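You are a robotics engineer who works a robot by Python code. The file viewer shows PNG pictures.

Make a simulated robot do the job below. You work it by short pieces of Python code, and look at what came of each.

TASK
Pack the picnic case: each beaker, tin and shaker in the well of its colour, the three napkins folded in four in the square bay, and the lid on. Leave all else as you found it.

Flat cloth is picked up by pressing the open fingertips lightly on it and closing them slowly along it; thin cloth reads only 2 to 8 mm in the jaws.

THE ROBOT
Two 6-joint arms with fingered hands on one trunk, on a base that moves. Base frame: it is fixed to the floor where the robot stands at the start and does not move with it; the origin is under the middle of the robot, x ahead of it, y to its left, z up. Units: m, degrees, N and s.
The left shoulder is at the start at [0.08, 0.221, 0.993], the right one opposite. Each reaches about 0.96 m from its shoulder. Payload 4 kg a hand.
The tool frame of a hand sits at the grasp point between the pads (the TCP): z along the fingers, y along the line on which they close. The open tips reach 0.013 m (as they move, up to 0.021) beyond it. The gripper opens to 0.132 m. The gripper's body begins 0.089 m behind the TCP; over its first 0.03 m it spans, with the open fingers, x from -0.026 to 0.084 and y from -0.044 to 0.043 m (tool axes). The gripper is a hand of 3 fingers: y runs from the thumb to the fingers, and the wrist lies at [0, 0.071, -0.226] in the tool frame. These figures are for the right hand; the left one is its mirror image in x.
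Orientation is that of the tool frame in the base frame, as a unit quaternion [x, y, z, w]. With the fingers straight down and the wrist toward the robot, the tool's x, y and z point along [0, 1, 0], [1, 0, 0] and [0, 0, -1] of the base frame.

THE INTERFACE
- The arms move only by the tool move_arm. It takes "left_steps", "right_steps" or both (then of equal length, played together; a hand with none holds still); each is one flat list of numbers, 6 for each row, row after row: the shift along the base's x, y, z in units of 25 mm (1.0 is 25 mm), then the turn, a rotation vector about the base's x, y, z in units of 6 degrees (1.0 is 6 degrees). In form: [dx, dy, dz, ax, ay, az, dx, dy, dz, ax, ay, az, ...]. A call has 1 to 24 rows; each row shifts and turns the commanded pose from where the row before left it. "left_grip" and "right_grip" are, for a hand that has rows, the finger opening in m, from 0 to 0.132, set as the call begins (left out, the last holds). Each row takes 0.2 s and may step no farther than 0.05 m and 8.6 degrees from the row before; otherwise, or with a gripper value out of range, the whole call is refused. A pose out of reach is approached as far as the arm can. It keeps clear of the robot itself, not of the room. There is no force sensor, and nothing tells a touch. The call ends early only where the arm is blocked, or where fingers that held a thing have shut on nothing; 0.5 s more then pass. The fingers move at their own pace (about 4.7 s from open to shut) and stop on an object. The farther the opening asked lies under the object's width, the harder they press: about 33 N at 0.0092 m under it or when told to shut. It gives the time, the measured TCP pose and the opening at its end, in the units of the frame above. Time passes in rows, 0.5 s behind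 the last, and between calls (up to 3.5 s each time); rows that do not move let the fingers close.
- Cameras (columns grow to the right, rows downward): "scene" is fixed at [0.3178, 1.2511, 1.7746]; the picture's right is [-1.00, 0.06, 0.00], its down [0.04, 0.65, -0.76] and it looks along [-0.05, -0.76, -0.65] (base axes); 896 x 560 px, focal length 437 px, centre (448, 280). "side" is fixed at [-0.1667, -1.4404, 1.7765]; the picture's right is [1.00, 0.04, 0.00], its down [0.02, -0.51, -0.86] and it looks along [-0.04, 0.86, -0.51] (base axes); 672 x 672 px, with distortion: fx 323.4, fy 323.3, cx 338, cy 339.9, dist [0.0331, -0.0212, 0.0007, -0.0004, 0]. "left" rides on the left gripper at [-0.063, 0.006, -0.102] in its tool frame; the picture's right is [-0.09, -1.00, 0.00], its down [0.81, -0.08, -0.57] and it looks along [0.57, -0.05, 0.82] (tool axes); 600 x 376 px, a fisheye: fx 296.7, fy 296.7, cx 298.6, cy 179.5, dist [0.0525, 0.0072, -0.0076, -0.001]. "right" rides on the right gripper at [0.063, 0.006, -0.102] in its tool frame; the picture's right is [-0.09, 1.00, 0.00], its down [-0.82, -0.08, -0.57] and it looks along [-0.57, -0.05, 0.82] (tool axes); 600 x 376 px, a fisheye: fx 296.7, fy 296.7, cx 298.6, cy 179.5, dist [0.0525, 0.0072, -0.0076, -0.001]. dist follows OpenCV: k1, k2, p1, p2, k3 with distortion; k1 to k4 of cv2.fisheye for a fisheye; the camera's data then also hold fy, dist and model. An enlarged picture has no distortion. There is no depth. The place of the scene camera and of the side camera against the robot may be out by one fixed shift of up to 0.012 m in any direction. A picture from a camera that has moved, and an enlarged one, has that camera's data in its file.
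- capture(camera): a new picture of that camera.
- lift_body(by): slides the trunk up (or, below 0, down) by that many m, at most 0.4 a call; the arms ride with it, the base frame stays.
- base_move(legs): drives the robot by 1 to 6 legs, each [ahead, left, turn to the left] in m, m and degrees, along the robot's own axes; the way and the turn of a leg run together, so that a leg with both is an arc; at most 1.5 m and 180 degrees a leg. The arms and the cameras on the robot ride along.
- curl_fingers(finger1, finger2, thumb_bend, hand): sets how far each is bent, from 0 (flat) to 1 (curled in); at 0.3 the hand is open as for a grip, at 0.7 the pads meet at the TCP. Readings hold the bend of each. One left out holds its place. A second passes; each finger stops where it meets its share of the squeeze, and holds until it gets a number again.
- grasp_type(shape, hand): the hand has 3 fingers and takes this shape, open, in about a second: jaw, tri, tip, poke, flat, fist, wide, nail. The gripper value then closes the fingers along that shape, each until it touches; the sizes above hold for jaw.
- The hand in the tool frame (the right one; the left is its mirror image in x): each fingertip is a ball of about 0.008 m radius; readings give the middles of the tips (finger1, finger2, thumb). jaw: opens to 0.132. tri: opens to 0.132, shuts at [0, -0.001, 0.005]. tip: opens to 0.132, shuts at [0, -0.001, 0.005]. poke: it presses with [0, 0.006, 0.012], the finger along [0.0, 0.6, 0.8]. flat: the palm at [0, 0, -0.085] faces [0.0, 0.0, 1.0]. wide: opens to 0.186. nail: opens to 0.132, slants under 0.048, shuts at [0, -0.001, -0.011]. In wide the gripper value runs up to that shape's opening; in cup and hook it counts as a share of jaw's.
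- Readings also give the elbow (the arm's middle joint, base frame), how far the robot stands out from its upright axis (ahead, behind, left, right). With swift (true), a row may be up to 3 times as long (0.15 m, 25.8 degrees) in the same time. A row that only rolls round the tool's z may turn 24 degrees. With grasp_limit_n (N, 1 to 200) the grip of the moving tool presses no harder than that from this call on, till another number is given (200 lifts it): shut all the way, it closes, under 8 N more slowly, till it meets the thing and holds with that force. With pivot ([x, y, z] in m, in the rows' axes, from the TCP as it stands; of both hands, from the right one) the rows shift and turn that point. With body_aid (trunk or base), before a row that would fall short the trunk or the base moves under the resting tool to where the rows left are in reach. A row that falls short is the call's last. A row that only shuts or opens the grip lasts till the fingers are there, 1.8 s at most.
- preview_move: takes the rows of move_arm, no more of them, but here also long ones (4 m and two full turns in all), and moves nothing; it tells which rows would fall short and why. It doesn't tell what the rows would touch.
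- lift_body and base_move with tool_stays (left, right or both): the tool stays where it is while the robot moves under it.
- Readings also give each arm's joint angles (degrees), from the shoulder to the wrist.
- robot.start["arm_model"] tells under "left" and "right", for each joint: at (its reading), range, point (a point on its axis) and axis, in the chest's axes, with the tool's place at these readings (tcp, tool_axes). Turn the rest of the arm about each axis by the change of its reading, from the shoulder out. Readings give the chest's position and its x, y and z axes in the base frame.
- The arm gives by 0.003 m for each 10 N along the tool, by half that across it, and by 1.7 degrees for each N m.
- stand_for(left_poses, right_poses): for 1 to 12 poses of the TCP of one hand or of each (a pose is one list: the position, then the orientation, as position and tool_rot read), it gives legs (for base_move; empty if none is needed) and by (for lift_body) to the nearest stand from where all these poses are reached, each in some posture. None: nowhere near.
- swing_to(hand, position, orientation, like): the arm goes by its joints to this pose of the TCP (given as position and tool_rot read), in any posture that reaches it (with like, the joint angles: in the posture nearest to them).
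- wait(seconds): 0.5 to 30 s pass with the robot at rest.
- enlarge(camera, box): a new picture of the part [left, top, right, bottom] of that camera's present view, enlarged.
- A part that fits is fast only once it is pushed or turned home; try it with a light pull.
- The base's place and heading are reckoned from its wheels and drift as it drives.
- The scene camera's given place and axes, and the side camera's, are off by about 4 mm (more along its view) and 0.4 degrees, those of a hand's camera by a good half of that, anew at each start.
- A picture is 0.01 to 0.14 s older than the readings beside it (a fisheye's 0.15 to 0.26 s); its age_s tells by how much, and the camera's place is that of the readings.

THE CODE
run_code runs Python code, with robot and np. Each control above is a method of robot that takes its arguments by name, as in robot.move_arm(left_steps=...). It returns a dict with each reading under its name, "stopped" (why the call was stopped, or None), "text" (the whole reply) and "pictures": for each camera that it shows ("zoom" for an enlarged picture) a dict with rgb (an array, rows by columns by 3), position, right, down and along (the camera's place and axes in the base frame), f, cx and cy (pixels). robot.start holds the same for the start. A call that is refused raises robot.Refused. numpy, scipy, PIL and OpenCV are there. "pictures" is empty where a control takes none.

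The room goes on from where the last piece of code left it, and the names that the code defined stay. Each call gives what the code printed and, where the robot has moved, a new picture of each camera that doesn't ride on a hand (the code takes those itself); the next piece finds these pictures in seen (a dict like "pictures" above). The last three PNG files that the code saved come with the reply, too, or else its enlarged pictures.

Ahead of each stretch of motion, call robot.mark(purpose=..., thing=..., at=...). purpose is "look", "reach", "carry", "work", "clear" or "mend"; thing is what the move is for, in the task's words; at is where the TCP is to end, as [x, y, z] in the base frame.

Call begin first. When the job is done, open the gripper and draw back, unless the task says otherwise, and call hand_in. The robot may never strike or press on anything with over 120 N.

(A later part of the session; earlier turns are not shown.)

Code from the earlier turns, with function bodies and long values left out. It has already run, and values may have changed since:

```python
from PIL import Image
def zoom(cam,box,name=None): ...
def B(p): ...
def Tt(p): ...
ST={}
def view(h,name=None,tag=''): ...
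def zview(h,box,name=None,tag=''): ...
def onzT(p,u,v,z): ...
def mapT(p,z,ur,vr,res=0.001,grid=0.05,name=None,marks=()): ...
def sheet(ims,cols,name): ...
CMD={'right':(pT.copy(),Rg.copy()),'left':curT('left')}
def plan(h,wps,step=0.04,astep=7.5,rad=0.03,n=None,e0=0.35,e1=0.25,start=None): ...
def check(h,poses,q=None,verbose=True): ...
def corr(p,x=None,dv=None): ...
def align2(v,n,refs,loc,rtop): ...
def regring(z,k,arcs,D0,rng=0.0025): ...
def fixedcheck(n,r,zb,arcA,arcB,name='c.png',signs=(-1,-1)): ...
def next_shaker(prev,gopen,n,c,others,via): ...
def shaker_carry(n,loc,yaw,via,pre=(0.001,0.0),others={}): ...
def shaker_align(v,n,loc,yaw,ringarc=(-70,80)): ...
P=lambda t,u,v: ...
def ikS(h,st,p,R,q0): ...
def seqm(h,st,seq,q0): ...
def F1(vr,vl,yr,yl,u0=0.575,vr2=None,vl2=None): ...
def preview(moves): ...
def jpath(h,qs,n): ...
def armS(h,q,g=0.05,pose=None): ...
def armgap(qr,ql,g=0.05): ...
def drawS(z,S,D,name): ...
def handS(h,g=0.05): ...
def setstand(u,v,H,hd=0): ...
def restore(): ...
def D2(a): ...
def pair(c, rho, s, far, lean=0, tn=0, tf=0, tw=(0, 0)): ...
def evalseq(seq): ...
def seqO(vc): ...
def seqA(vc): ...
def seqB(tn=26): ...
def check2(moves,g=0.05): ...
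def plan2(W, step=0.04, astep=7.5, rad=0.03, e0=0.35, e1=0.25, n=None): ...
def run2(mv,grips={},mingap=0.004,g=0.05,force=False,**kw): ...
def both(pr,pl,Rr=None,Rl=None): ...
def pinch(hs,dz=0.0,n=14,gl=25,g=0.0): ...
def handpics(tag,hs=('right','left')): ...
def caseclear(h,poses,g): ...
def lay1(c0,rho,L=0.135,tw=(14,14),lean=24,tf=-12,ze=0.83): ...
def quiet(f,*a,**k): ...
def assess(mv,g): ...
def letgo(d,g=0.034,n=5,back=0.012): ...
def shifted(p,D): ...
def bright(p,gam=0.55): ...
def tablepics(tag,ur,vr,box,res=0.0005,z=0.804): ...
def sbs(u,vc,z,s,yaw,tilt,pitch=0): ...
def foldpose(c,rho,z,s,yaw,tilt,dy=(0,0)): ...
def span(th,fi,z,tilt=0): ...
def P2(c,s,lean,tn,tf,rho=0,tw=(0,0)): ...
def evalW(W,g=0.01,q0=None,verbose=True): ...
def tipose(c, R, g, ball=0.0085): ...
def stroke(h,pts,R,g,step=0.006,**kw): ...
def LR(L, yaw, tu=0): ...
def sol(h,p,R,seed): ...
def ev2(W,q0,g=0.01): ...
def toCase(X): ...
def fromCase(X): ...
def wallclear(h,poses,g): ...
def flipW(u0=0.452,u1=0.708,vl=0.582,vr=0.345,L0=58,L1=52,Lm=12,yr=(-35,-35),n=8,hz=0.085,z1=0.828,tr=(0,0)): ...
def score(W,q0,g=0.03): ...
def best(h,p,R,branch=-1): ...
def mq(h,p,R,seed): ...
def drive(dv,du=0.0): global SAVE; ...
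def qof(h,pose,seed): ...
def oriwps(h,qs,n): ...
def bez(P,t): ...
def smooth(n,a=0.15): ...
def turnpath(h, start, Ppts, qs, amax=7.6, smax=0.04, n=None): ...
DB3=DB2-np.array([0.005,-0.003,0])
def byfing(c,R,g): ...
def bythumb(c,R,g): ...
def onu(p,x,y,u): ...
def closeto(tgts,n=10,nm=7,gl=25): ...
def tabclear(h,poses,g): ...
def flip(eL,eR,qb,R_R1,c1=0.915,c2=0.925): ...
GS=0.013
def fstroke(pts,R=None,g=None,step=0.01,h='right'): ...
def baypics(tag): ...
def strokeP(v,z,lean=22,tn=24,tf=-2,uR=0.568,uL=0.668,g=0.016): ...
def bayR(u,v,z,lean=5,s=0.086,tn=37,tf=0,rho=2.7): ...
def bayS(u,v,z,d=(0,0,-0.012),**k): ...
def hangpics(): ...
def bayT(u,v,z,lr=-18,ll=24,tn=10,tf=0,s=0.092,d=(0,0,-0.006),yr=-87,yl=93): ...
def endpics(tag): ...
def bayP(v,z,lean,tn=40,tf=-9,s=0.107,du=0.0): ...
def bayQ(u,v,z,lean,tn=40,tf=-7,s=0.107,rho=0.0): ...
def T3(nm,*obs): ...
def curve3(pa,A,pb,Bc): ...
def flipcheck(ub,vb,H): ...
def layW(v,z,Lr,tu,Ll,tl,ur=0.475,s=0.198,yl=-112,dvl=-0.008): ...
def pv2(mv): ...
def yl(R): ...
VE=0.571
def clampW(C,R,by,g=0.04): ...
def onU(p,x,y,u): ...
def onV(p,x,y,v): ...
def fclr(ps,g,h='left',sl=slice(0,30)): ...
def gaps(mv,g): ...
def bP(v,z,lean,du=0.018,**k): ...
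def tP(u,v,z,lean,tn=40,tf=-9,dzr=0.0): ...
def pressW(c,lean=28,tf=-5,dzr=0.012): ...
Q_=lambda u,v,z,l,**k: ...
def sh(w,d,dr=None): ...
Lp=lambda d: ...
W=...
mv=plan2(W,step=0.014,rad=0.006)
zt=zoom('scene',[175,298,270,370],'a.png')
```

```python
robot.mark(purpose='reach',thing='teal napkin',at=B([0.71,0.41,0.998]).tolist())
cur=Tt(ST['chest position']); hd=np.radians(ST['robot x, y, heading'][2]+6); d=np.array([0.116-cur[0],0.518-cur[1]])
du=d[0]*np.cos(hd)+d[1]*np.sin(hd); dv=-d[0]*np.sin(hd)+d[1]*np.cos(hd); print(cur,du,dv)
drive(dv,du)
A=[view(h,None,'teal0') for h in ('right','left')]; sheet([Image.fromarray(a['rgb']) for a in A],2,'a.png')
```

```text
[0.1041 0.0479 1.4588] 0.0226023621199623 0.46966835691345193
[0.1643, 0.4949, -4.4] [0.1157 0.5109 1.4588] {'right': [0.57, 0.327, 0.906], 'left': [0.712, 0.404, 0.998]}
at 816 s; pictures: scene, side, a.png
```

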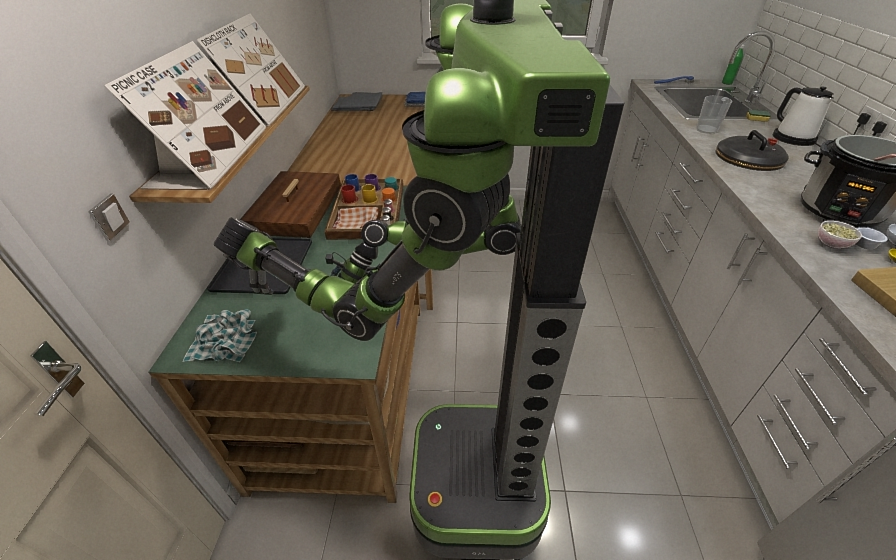

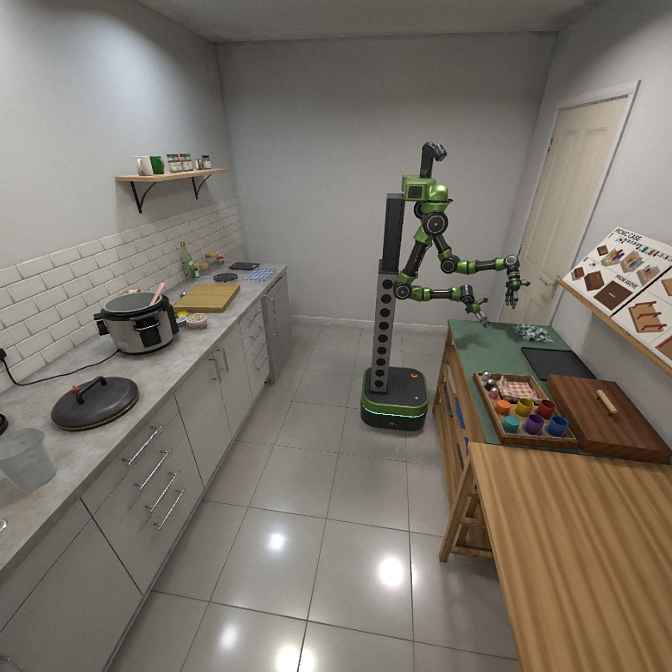

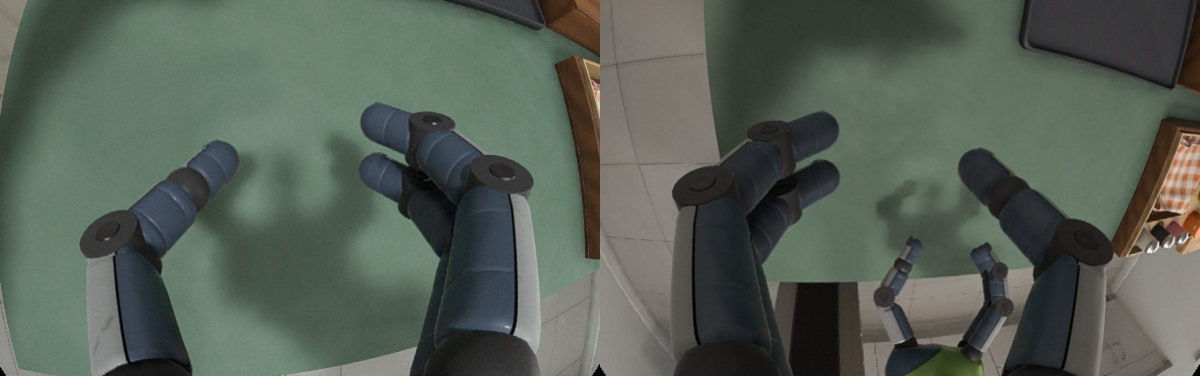

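```python
GT=0.02
def th2(cr,cl,tr=24,tl=28,Lr=13,Ll=-13,yr=-90,yl=90,g=GT): return {'right':bythumb(cr,LR(Lr,yr,tr),g),'left':bythumb(cl,LR(Ll,yl,tl),g)}
W=[th2([0.80,0.372,0.875],[0.785,0.526,0.875])]
mv=plan2(W,step=0.04)
print(len(mv['left']),gaps(mv,0.05)); ok=pv2(mv); check2(mv,0.03)
q0={h:np.array(ST[h+'_joint angles']) for h in CMD}
ev2(W+[th2([0.833,0.378,0.8085],[0.817,0.522,0.8085]),th2([0.64,0.34,0.8085],[0.64,0.54,0.8085],18,18),th2([0.445,0.305,0.8085],[0.445,0.558,0.8085],8,8)],q0,GT);
```

```text
8 [0.1, 0.076, 0.05, 0.045, 0.032, 0.026, 0.031, 0.039]
PV: ['every row is in reach']
right 8 rows err 0.0000 marg 31 shelf/table/wall [0.105 0.142 0.194] q [ -3.  20.  73.  28. -72.  80.] maxdq 9
left 8 rows err 0.0000 marg 36 shelf/table/wall [0.136 0.139 0.218] q [-20.  22.  69.  22. -61.  90.] maxdq 4
arm gap 0.036 at row 5 (np.int64(39), np.int64(39))
r e0.000 m42 [-3, 20, 73, 28, -72, 80] c[0.1, 0.14, 0.19] l e0.000 m53 [-20, 22, 69, 22, -61, 90] c[0.25, 0.14, 0.22] gap 0.048 46 46
r e0.000 m44 [-3, 30, 46, 32, -57, 71] c[0.1, 0.08, 0.16] l e0.000 m38 [-20, 32, 41, 28, -45, 80] c[0.25, 0.07, 0.19] gap 0.039 46 46
r e0.000 m40 [0, -2, 91, 28, -75, 79] c[0.25, 0.08, 0.34] l e0.000 m49 [-24, 5, 83, 22, -65, 99] c[0.34, 0.08, 0.34] gap 0.088 46 46
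r e0.000 m30 [8, -25, 113, 28, -84, 78] c[0.39, 0.08, 0.51] l e0.000 m39 [-33, -17, 107, 21, -70, 115] c[0.47, 0.08, 0.51] gap 0.139 46 46
at 816 s; pictures: scene, side
```

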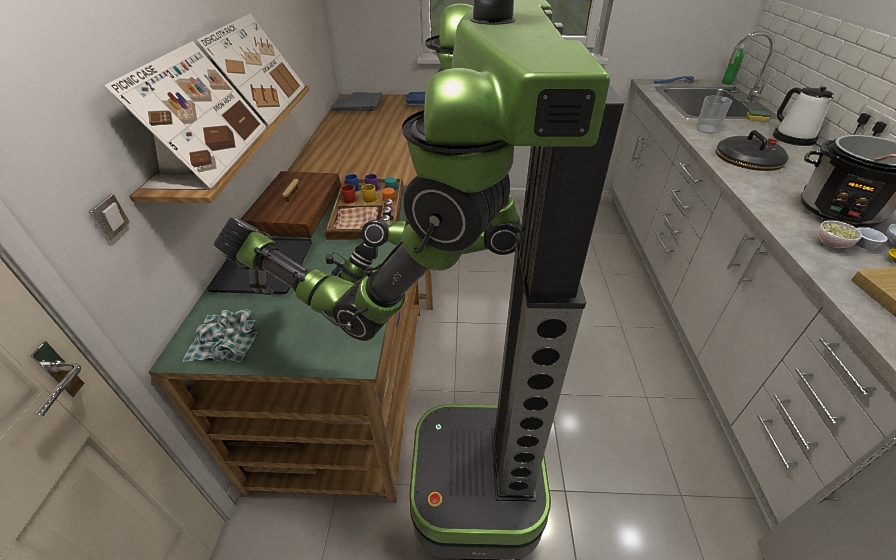

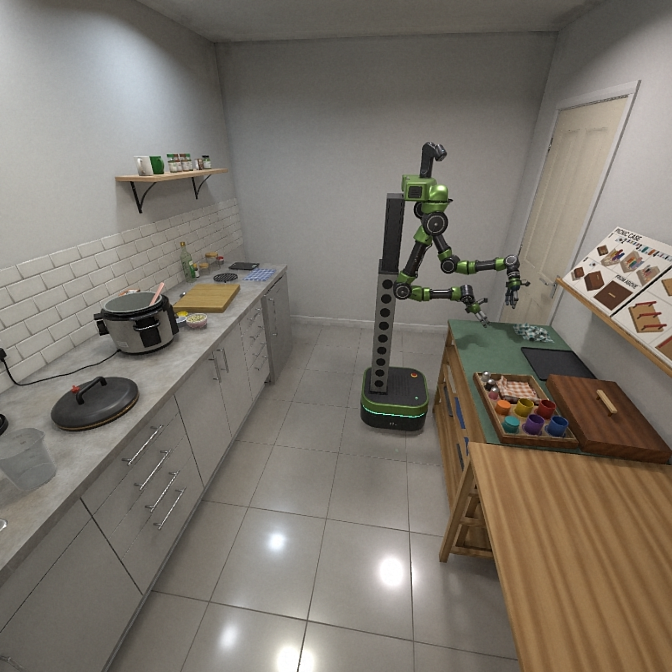

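```python
robot.mark(purpose='reach',thing='teal napkin',at=B(W[0]['left'][0]).tolist())
run2(mv,{'left':GT,'right':GT},g=0.03)
A=[view(h,None,'teal1') for h in ('right','left')]; sheet([Image.fromarray(a['rgb']) for a in A],2,'a.png')
mapT(corr(A[0]),0.802,(0.76,0.92),(0.30,0.58),res=0.0004,grid=0.02,name='b.png');mapT(corr(A[1]),0.802,(0.76,0.92),(0.32,0.60),res=0.0004,grid=0.02,name='c.png');
print(ST['right_fingertips'],ST['left_fingertips'])
```

```text
right 8 rows err 0.0000 marg 31 shelf/table/wall [0.105 0.142 0.194] q [ -3.  20.  73.  28. -72.  80.] maxdq 9
left 8 rows err 0.0000 marg 36 shelf/table/wall [0.136 0.139 0.218] q [-20.  22.  69.  22. -61.  90.] maxdq 4
arm gap 0.036 at row 5 (np.int64(39), np.int64(39))
right 8 rows err 0.0000 marg 31 shelf/table/wall [0.105 0.142 0.194] q [ -3.  20.  73.  28. -72.  80.] maxdq 9
left 8 rows err 0.0000 marg 36 shelf/table/wall [0.136 0.139 0.218] q [-20.  22.  69.  22. -61.  90.] maxdq 4
  right at [0.7982 0.3542 0.8821] off [-0.2 -0.6 -0.6] 0.2 deg gap 0.0209 H 1.4588
  left at [0.7828 0.543  0.8826] off [-0.3 -0.2 -0. ] 0.2 deg gap 0.0196 H 1.4588
[[0.0116, 0.0183, 0.0053], [-0.012, 0.0182, 0.0058], [-0.0007, -0.0194, 0.0046]] [[-0.0121, 0.0183, 0.0061], [0.0124, 0.0184, 0.0054], [-0.0002, -0.0187, 0.0044]]
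at 818 s; pictures: scene, side, a.png, b.png, c.png
```

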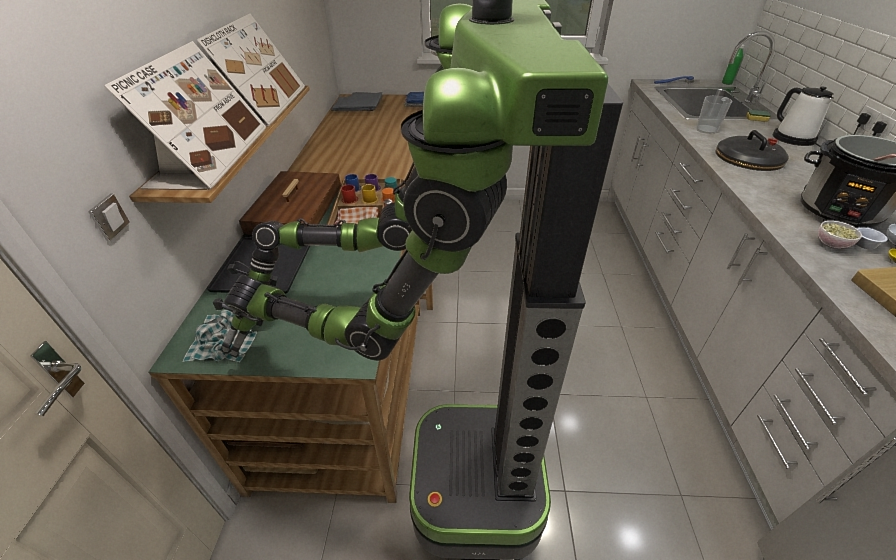

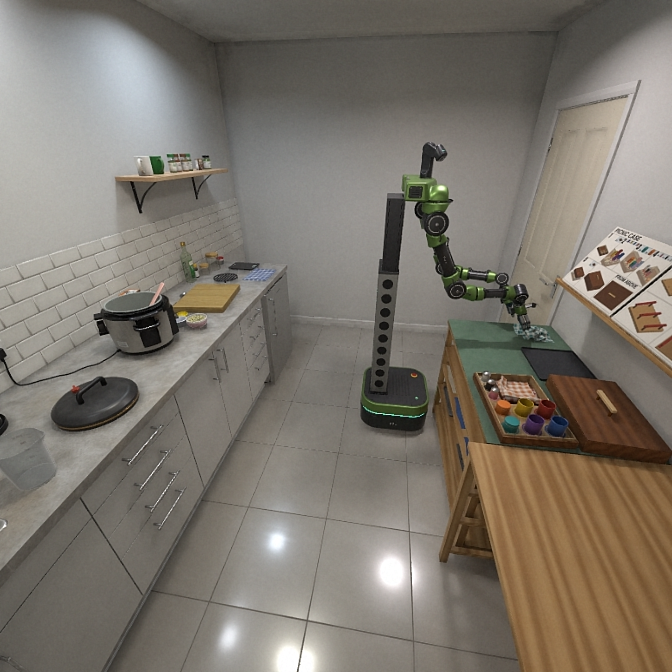

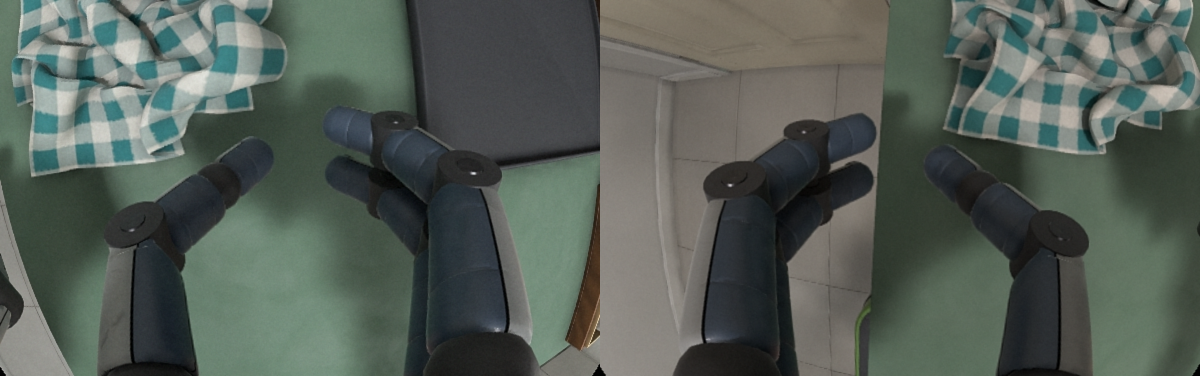

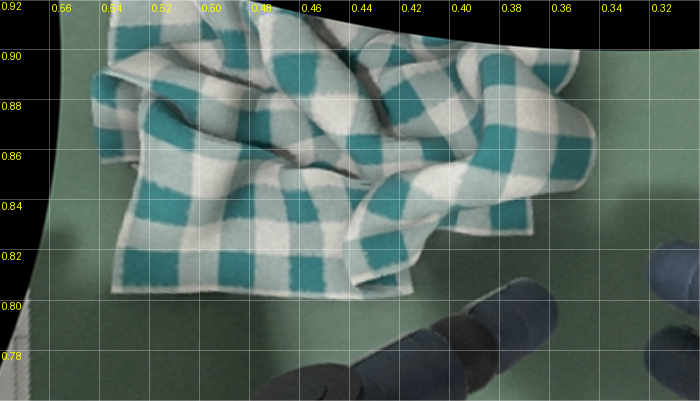

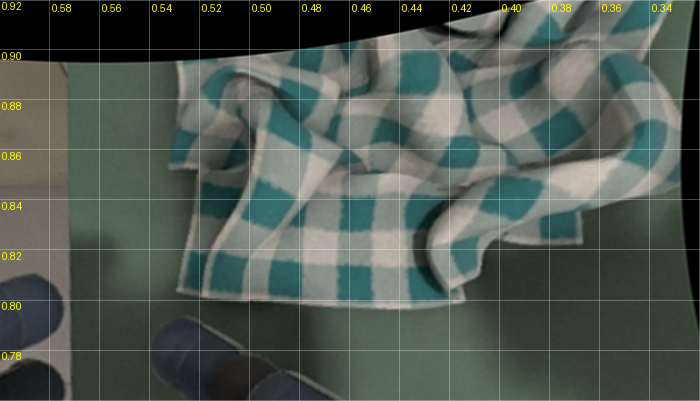

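```python
zl=zview('left',[320,10,440,160],'a.png'); zr=zview('right',[130,20,300,180],'b.png'); zt2=zoom('scene',[220,335,265,368],'c.png')
print(T3('pleatL',(shifted(zt,DB3),624,434),(corr(A[1]),357,134),(corr(A[0]),31,176)))
print(T3('cornerL',(shifted(zt,DB3),584,499),(corr(A[1]),344,128)))
print(T3('cornerR',(shifted(zt,DB3),704,172),(corr(A[0]),253,110),(corr(A[1]),561,130)))
```

```text
pleatL [0.7983 0.5154 0.8248] [0.0097, 0.0046, 0.0066]
[0.7983 0.5154 0.8248]
cornerL [0.803  0.5279 0.8092] [0.0006, 0.0006]
[0.803  0.5279 0.8092]
cornerR [0.8231 0.3665 0.8049] [0.0032, 0.0026, 0.0027]
[0.8231 0.3665 0.8049]
at 818 s; pictures: a.png, b.png, c.png
```

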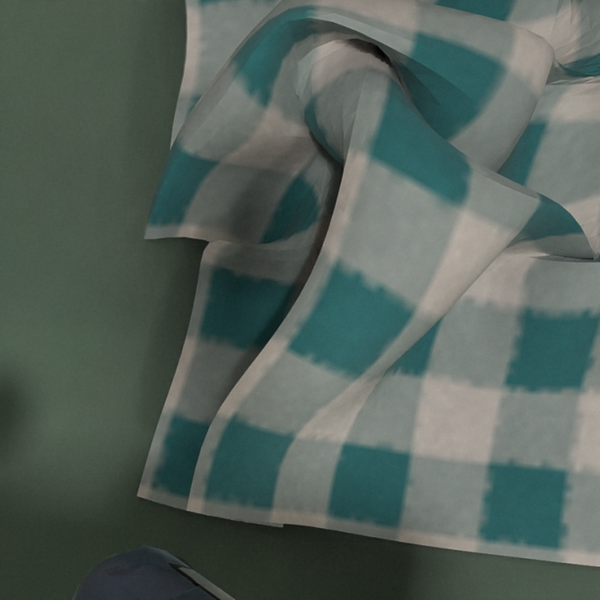

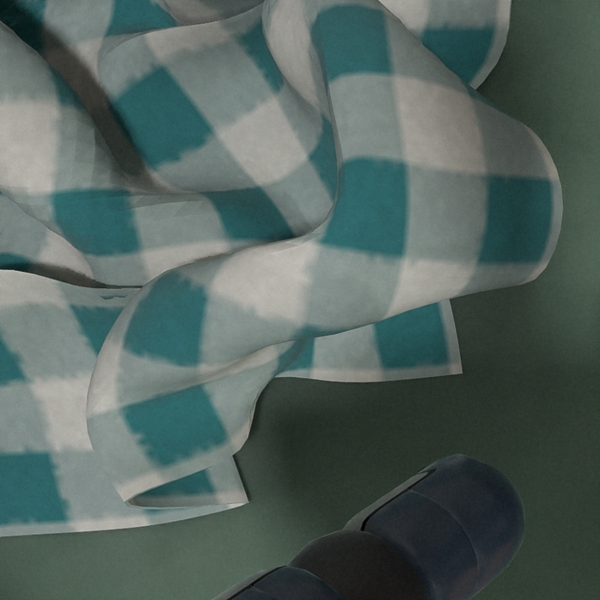

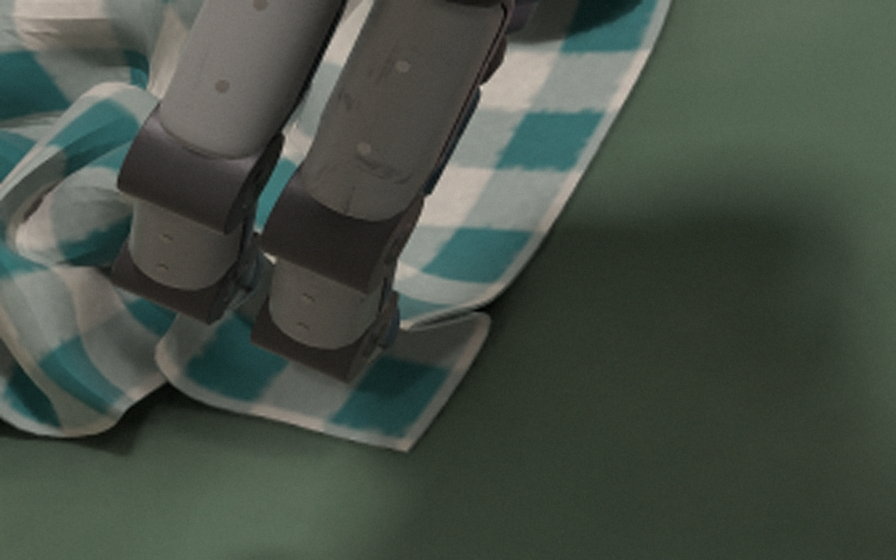

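```python
GL=0.03
def lf(c,L=12,tu=28,yaw=90,g=None):
    g=GL if g is None else g; R=LR(L,yaw,tu); return (np.array(c,float)-R@np.array([0.0124,g/2+0.0085,0.0055]),R)
def rt(c,L=13,tu=24,yaw=-90,g=None): return bythumb(c,LR(L,yaw,tu),GT if g is None else g)
W=[{'left':lf([0.810,0.537,0.838]),'right':rt([0.812,0.375,0.835])},
   {'left':lf([0.818,0.529,0.816]),'right':rt([0.829,0.378,0.815])},
   {'left':lf([0.819,0.520,0.8118]),'right':rt([0.839,0.379,0.8118])}]
mv=plan2(W,step=0.016,rad=0.005)
print(len(mv['left']),gaps(mv,0.03)); ok=pv2(mv); check2(mv,0.03)
p,R=W[-1]['left']; print([(p+R@np.array(t)).round(4) for t in ([-0.012,0.0235,0.0055],[0.0124,0.0235,0.0055],[0,-0.0235,0.0045])])
print(tabclear('left',[W[-1]['left']],GL),tabclear('right',[W[-1]['right']],GT))
```

```text
8 [0.047, 0.043, 0.041, 0.041, 0.036, 0.03, 0.024, 0.019]
PV: ['every row is in reach']
right 8 rows err 0.0000 marg 43 shelf/table/wall [0.098 0.079 0.155] q [ -3.  31.  45.  32. -57.  71.] maxdq 6
left 8 rows err 0.0001 marg 31 shelf/table/wall [0.251 0.083 0.174] q [-15.  35.  33.  67. -47.  56.] maxdq 12
arm gap 0.019 at row 7 (np.int64(39), np.int64(36))
[array([0.8405, 0.5224, 0.823 ]), array([0.819 , 0.52  , 0.8118]), array([0.8295, 0.4754, 0.8281])]
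[0.002] [0.001]
at 818 s; pictures: scene, side
```

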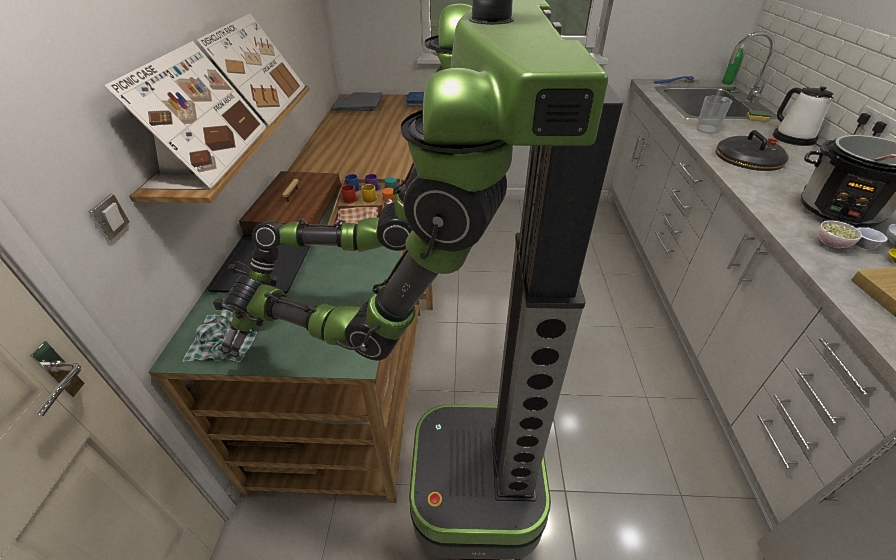

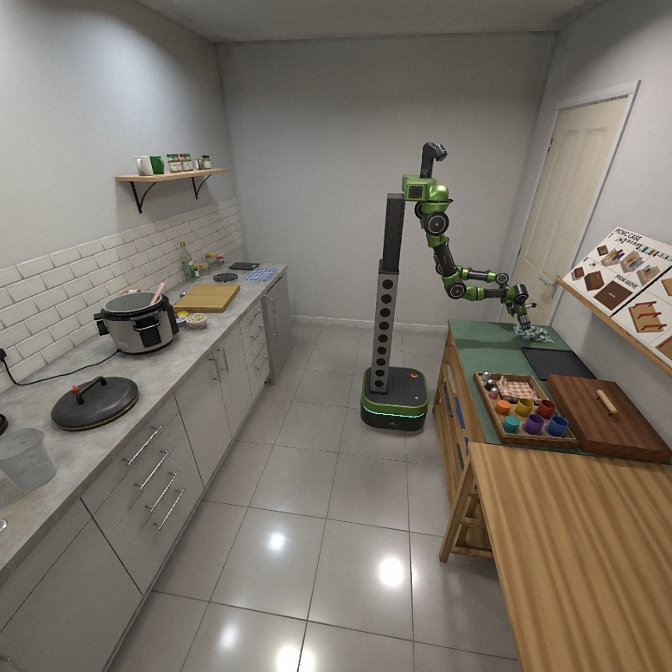

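```python
robot.mark(purpose='reach',thing='teal napkin',at=B(W[-1]['left'][0]).tolist())
run2(mv,{'left':GL},g=0.03)
A=[view(h,None,'teal2') for h in ('right','left')]; 
zl=zview('left',[170,40,400,270],'a.png'); zr=zview('right',[150,40,380,270],'b.png'); zt2=zoom('scene',[205,305,270,370],'c.png')
```

```text
right 8 rows err 0.0000 marg 43 shelf/table/wall [0.098 0.079 0.155] q [ -3.  31.  45.  32. -57.  71.] maxdq 6
left 8 rows err 0.0001 marg 31 shelf/table/wall [0.251 0.083 0.174] q [-15.  35.  33.  67. -47.  56.] maxdq 12
arm gap 0.019 at row 7 (np.int64(39), np.int64(36))
left 8 rows err 0.0001 marg 31 shelf/table/wall [0.251 0.083 0.174] q [-15.  35.  33.  67. -47.  56.] maxdq 12
right 8 rows err 0.0000 marg 43 shelf/table/wall [0.098 0.079 0.155] q [ -3.  31.  45.  32. -57.  71.] maxdq 6
  left at [0.8277 0.4986 0.8264] off [ 0.4 -0.7 -0.7] 0.2 deg gap 0.0293 H 1.4588
  right at [0.8369 0.3616 0.8195] off [-0.5 -0.2 -0. ] 0.2 deg gap 0.0207 H 1.4588
at 821 s; pictures: scene, side, a.png, b.png, c.png
```

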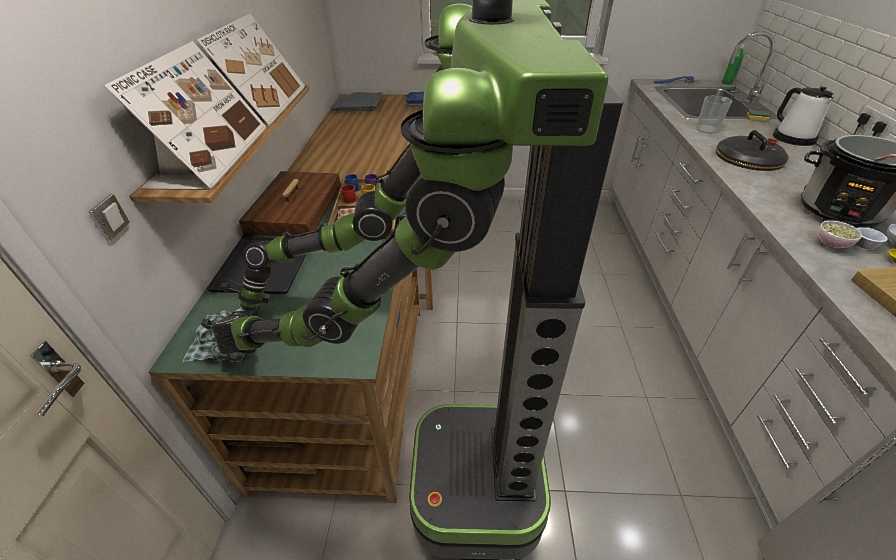

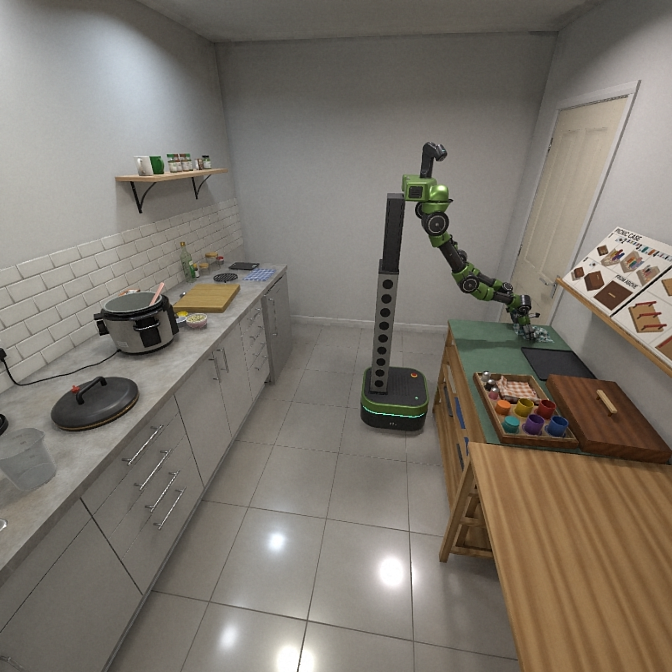

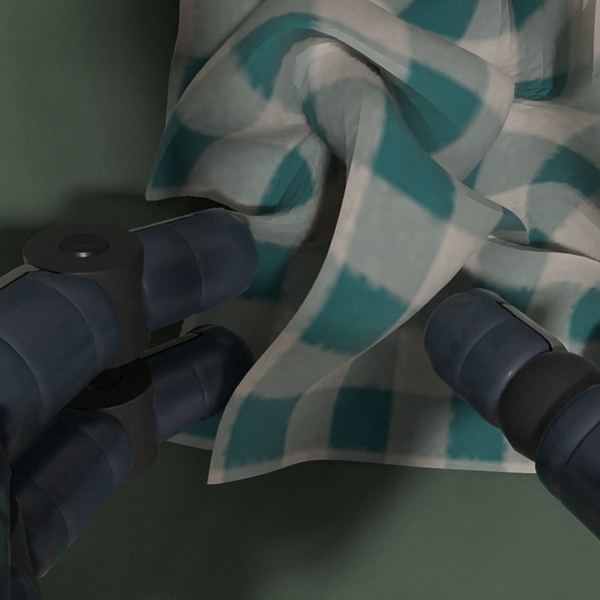

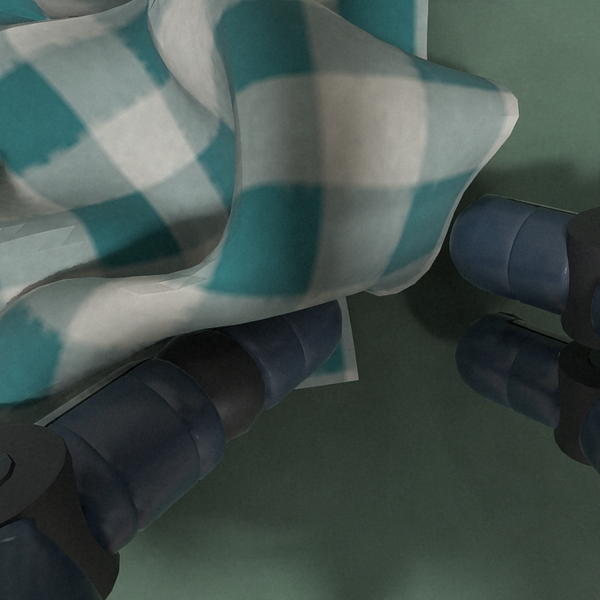

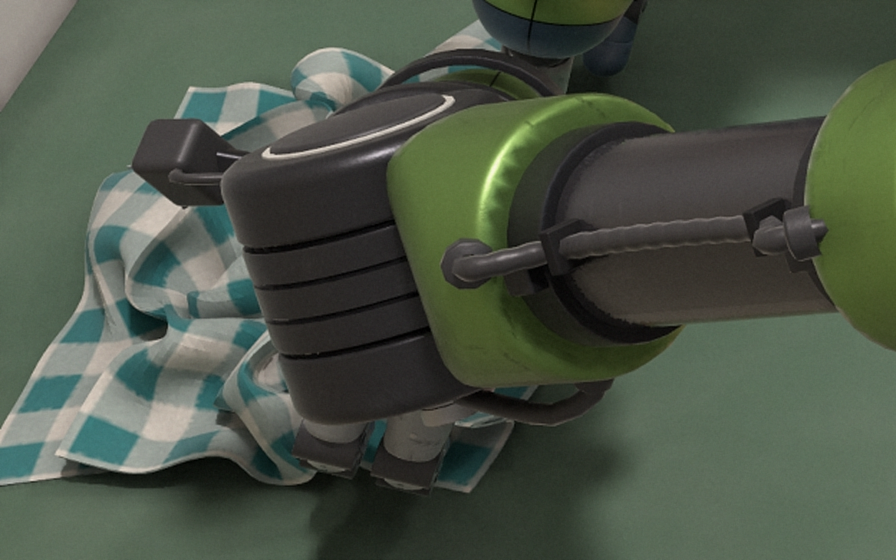

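```python
ZL,ZR=0.8078,0.8078
W=[{'left':lf([0.819,0.517,ZL]),'right':rt([0.840,0.380,ZR])}]
mv=plan2(W,step=0.004,n=3)
mv={h:mv[h]+[mv[h][-1]] for h in mv}
robot.mark(purpose='work',thing='teal napkin',at=B([0.445,0.43,0.82]).tolist())
W2=[{'left':lf([0.755,0.533,ZL],tu=26),'right':rt([0.765,0.345,ZR],tu=22)}]
sv=dict(CMD); 
for h in CMD: CMD[h]=mv[h][-1]
m2=plan2(W2,step=0.014); CMD.update(sv)
mv={h:mv[h]+m2[h] for h in mv}
ok=pv2(mv)
run2(mv,g=0.03,force=True)
print(ST['left_fingertips'],ST['right_fingertips'])
A=[view(h,None,'teal3') for h in ('right','left')]; sheet([Image.fromarray(a['rgb']) for a in A],2,'a.png'); zt2=zoom('scene',[185,295,305,375],'c.png')
```

```text
PV: ['every row is in reach']
right 13 rows err 0.0001 marg 41 shelf/table/wall [0.098 0.075 0.154] q [ -0.  16.  67.  30. -67.  74.] maxdq 4
left 13 rows err 0.0001 marg 28 shelf/table/wall [0.278 0.079 0.174] q [-14.  20.  57.  58. -53.  69.] maxdq 5
arm gap 0.015 at row 2 (np.int64(39), np.int64(36))
left 13 rows err 0.0001 marg 28 shelf/table/wall [0.278 0.079 0.174] q [-14.  20.  57.  58. -53.  69.] maxdq 5
right 13 rows err 0.0001 marg 41 shelf/table/wall [0.098 0.075 0.154] q [ -0.  16.  67.  30. -67.  74.] maxdq 4
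  left at [0.7639 0.5121 0.8237] off [ 0.1 -0.   0.9] 0.3 deg gap 0.0295 H 1.4588
  right at [0.7665 0.3284 0.8199] off [3.  0.6 4.3] 0.8 deg gap 0.0205 H 1.4588
[[-0.0119, 0.0225, 0.0058], [0.0126, 0.0224, 0.0051], [-0.0001, -0.0239, 0.0041]] [[0.0116, 0.0183, 0.0053], [-0.012, 0.0182, 0.0058], [0.0001, -0.0195, 0.0037]]
at 824 s; pictures: scene, side, a.png, c.png
```

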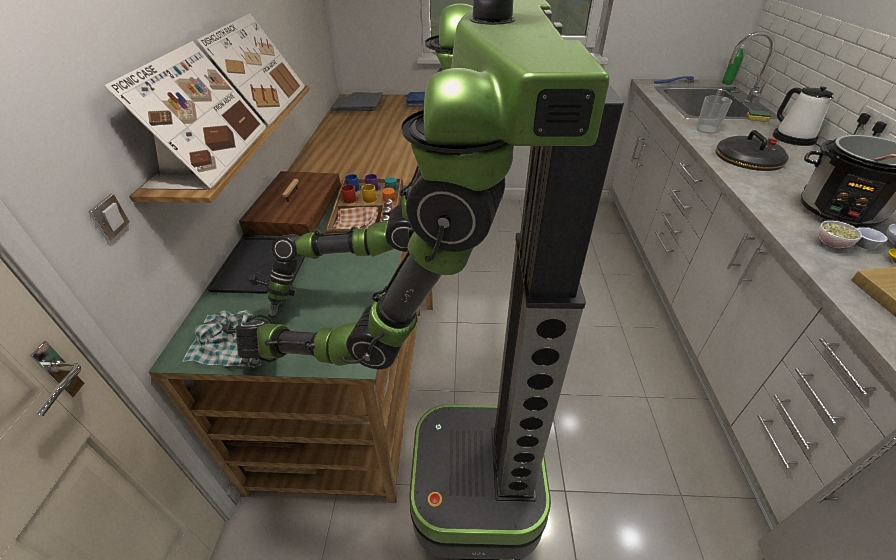

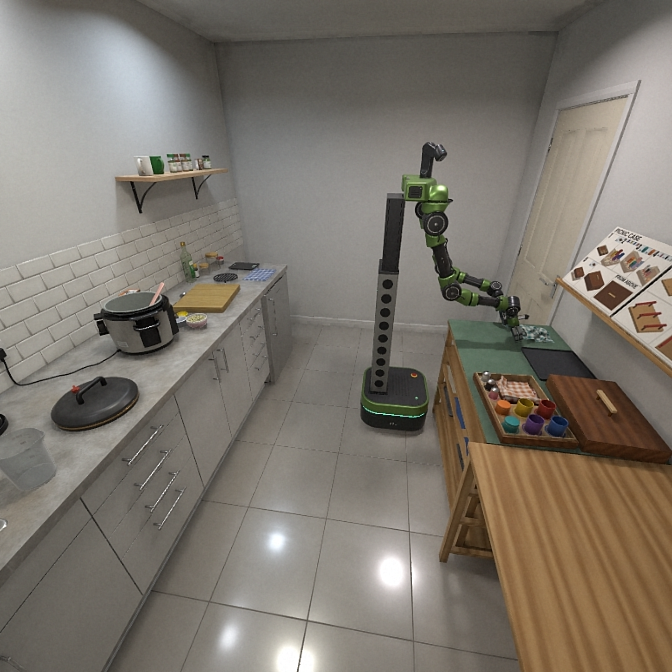

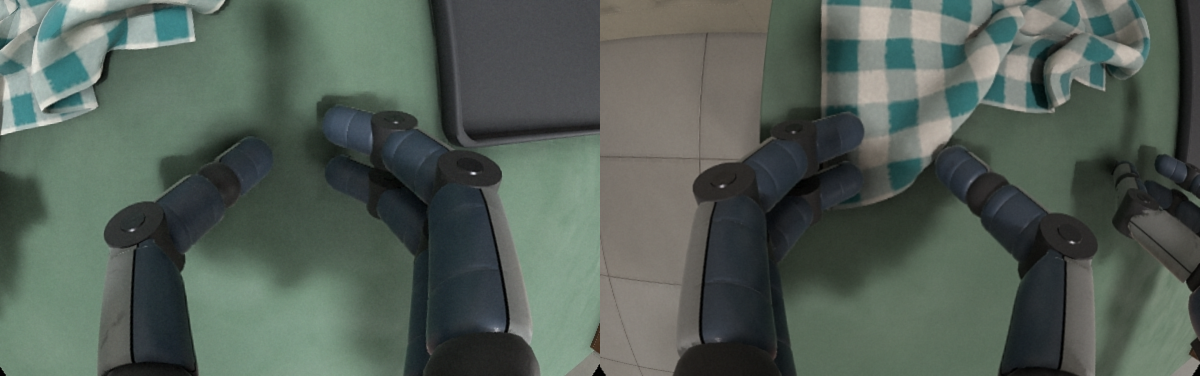

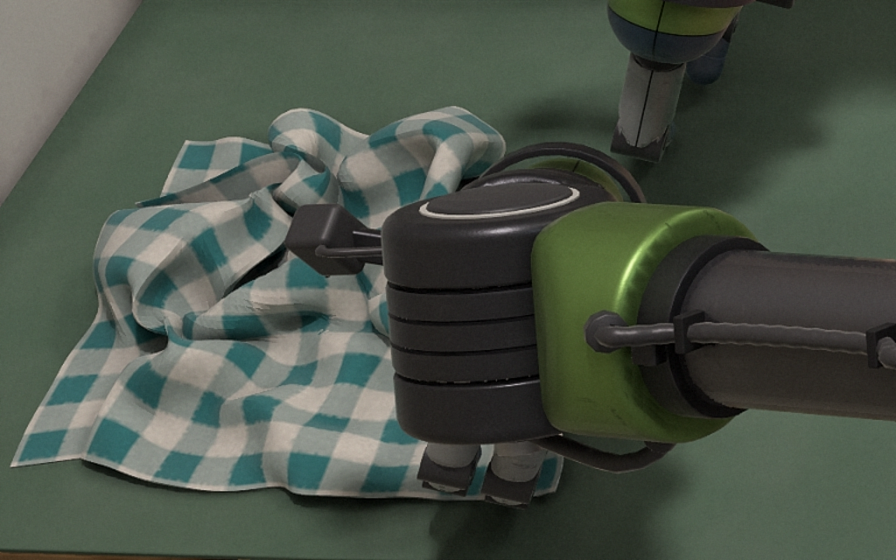

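```python
print(onzT(corr(A[0]),195,41,0.803).round(4))
zr=zview('right',[20,0,250,150],'a.png'); zl=zview('left',[180,90,330,240],'b.png'); zl2=zview('left',[400,0,570,130],'c.png')
```

```text
[0.824  0.3664 0.803 ]
at 824 s; pictures: a.png, b.png, c.png
```

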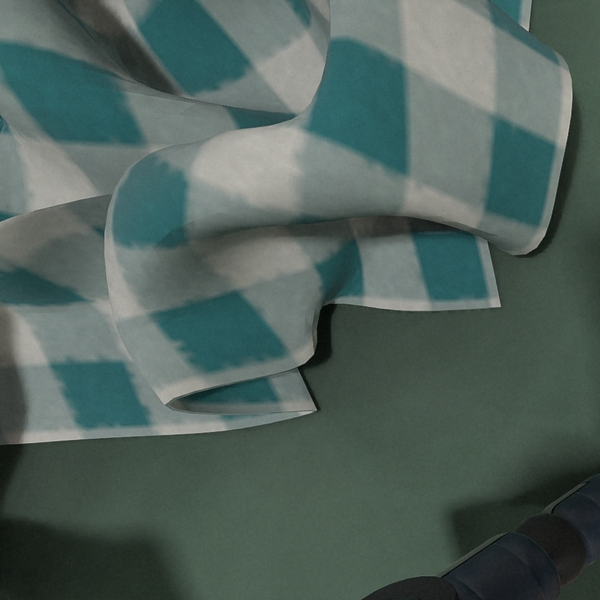

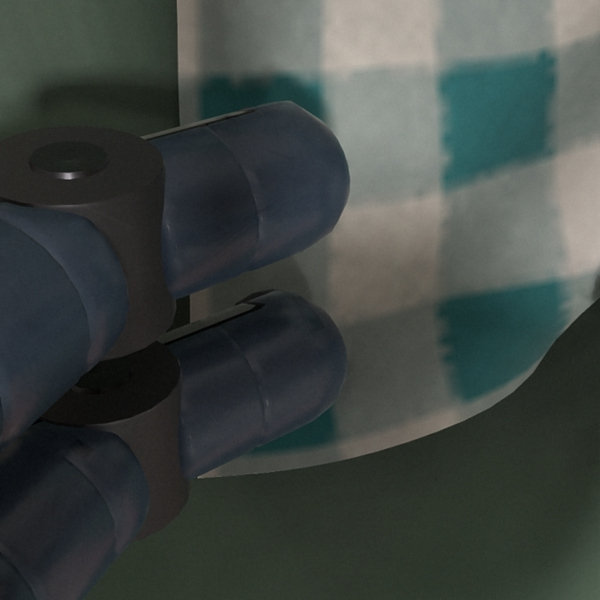

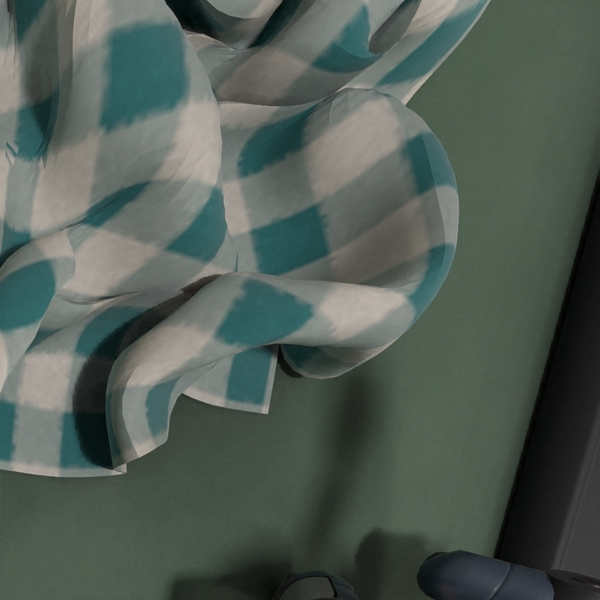

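```python
GR=0.06
def rf(c,L=-15,tu=27,yaw=-90,g=None):
    g=GR if g is None else g; R=LR(L,yaw,tu); return (np.array(c,float)-R@np.array([-0.012,g/2+0.0085,0.0055]),R)
Wr=[(CMD['right'][0]+[0.0,0.0,0.025],LR(6,-90,23)),rf([0.785,0.362,0.842],L=-12),rf([0.815,0.374,0.817]),rf([0.836,0.379,0.8135])]
pr=plan('right',Wr,step=0.016,rad=0.008)
mv={'right':pr}
print(len(pr),gaps(mv,0.06)); ok=pv2(mv); check('right',pr)
print(tabclear('right',pr,0.06))
q0={h:np.array(ST[h+'_joint angles']) for h in CMD}
ev2([{'right':Wr[-1],'left':CMD['left']},{'right':rf([0.76,0.315,0.808],L=-12,tu=24),'left':CMD['left']},{'right':rf([0.6,0.305,0.808],L=-8,tu=18),'left':lf([0.6,0.553,0.808],L=10,tu=18)},{'right':rf([0.445,0.302,0.808],L=-4,tu=12),'left':lf([0.445,0.556,0.808],L=8,tu=12)}],q0,0.06);
```

```text
13 [0.05, 0.051, 0.044, 0.035, 0.028, 0.023, 0.021, 0.024, 0.028, 0.035, 0.042, 0.048, 0.051]
PV: ['every row is in reach']
right 13 rows err 0.0000 marg 35 shelf/table/wall [0.115 0.084 0.155] q [  1.  33.  37.  67. -60.  52.] maxdq 7
[0.0, 0.014, 0.026, 0.027, 0.028, 0.03, 0.031, 0.026, 0.017, 0.008, 0.005, 0.004, 0.004]
r e0.000 m34 [1, 33, 37, 67, -60, 52] c[0.12, 0.09, 0.15] l e0.000 m55 [-15, 20, 57, 58, -53, 68] c[0.31, 0.08, 0.23] gap 0.052 41 38
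r e0.000 m43 [8, 18, 61, 58, -71, 61] c[0.16, 0.09, 0.22] l e0.000 m55 [-15, 20, 57, 58, -53, 68] c[0.31, 0.08, 0.23] gap 0.045 39 39
r e0.000 m34 [10, -5, 92, 51, -81, 70] c[0.27, 0.09, 0.37] l e0.000 m53 [-17, -2, 88, 50, -62, 85] c[0.37, 0.09, 0.37] gap 0.067 39 39
r e0.000 m30 [12, -25, 110, 46, -84, 71] c[0.39, 0.09, 0.51] l e0.000 m41 [-26, -20, 106, 45, -60, 96] c[0.46, 0.09, 0.51] gap 0.067 39 39
at 824 s; pictures: scene, side
```

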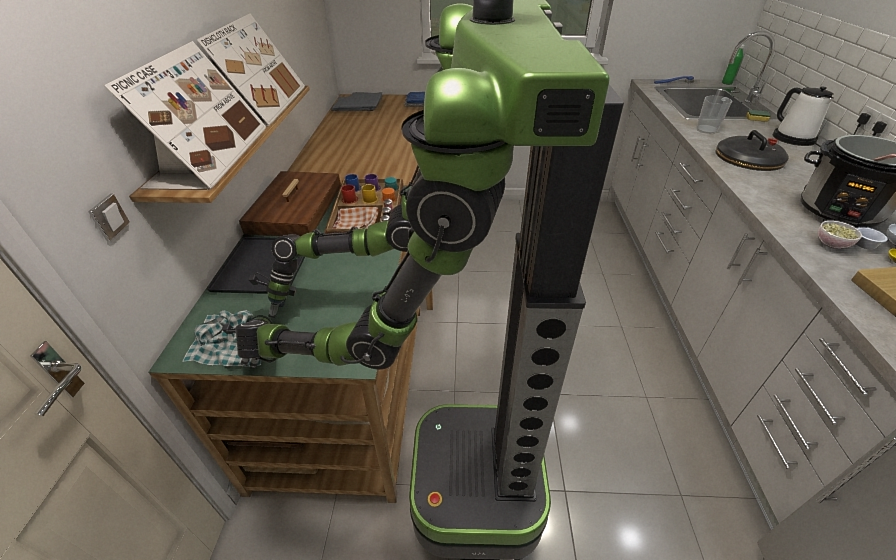

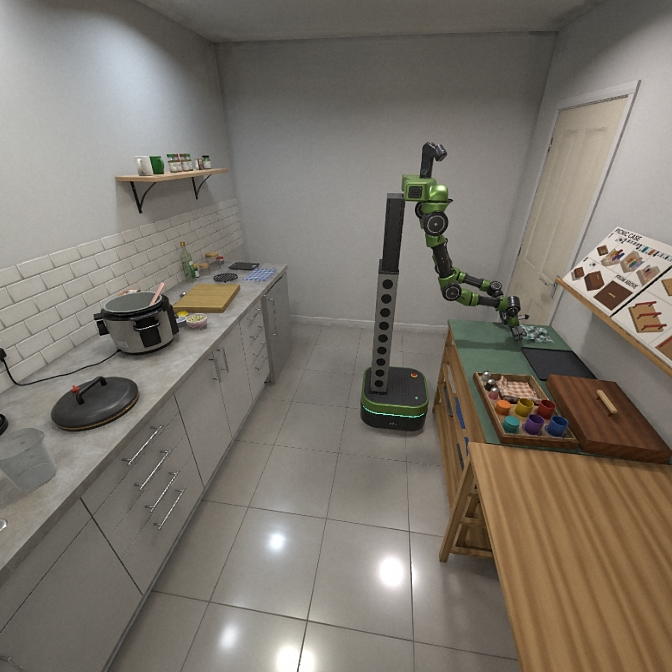

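```python
robot.mark(purpose='mend',thing='teal napkin',at=B(Wr[-1][0]).tolist())
run2(mv,{'right':GR},g=0.06,force=True)
print(ST['right_fingertips'])
zr=zview('right',[200,40,460,260],'a.png'); zl2=zview('left',[380,0,600,200],'b.png'); zd=zoom('side',[500,305,560,355],'c.png')
```

```text
right 13 rows err 0.0000 marg 35 shelf/table/wall [0.115 0.084 0.155] q [  1.  33.  37.  67. -60.  52.] maxdq 7
arm gap 0.021 at row 6 (np.int64(37), np.int64(39))
right 13 rows err 0.0000 marg 35 shelf/table/wall [0.115 0.084 0.155] q [  1.  33.  37.  67. -60.  52.] maxdq 7
  right at [0.8443 0.4126 0.8331] off [ 0.1 -0.9 -0.4] 0.3 deg gap 0.0594 H 1.4588
[[0.0118, 0.0374, 0.0051], [-0.0116, 0.0384, 0.0051], [-0.0003, -0.0392, 0.004]]
at 827 s; pictures: scene, side, a.png, b.png, c.png
```

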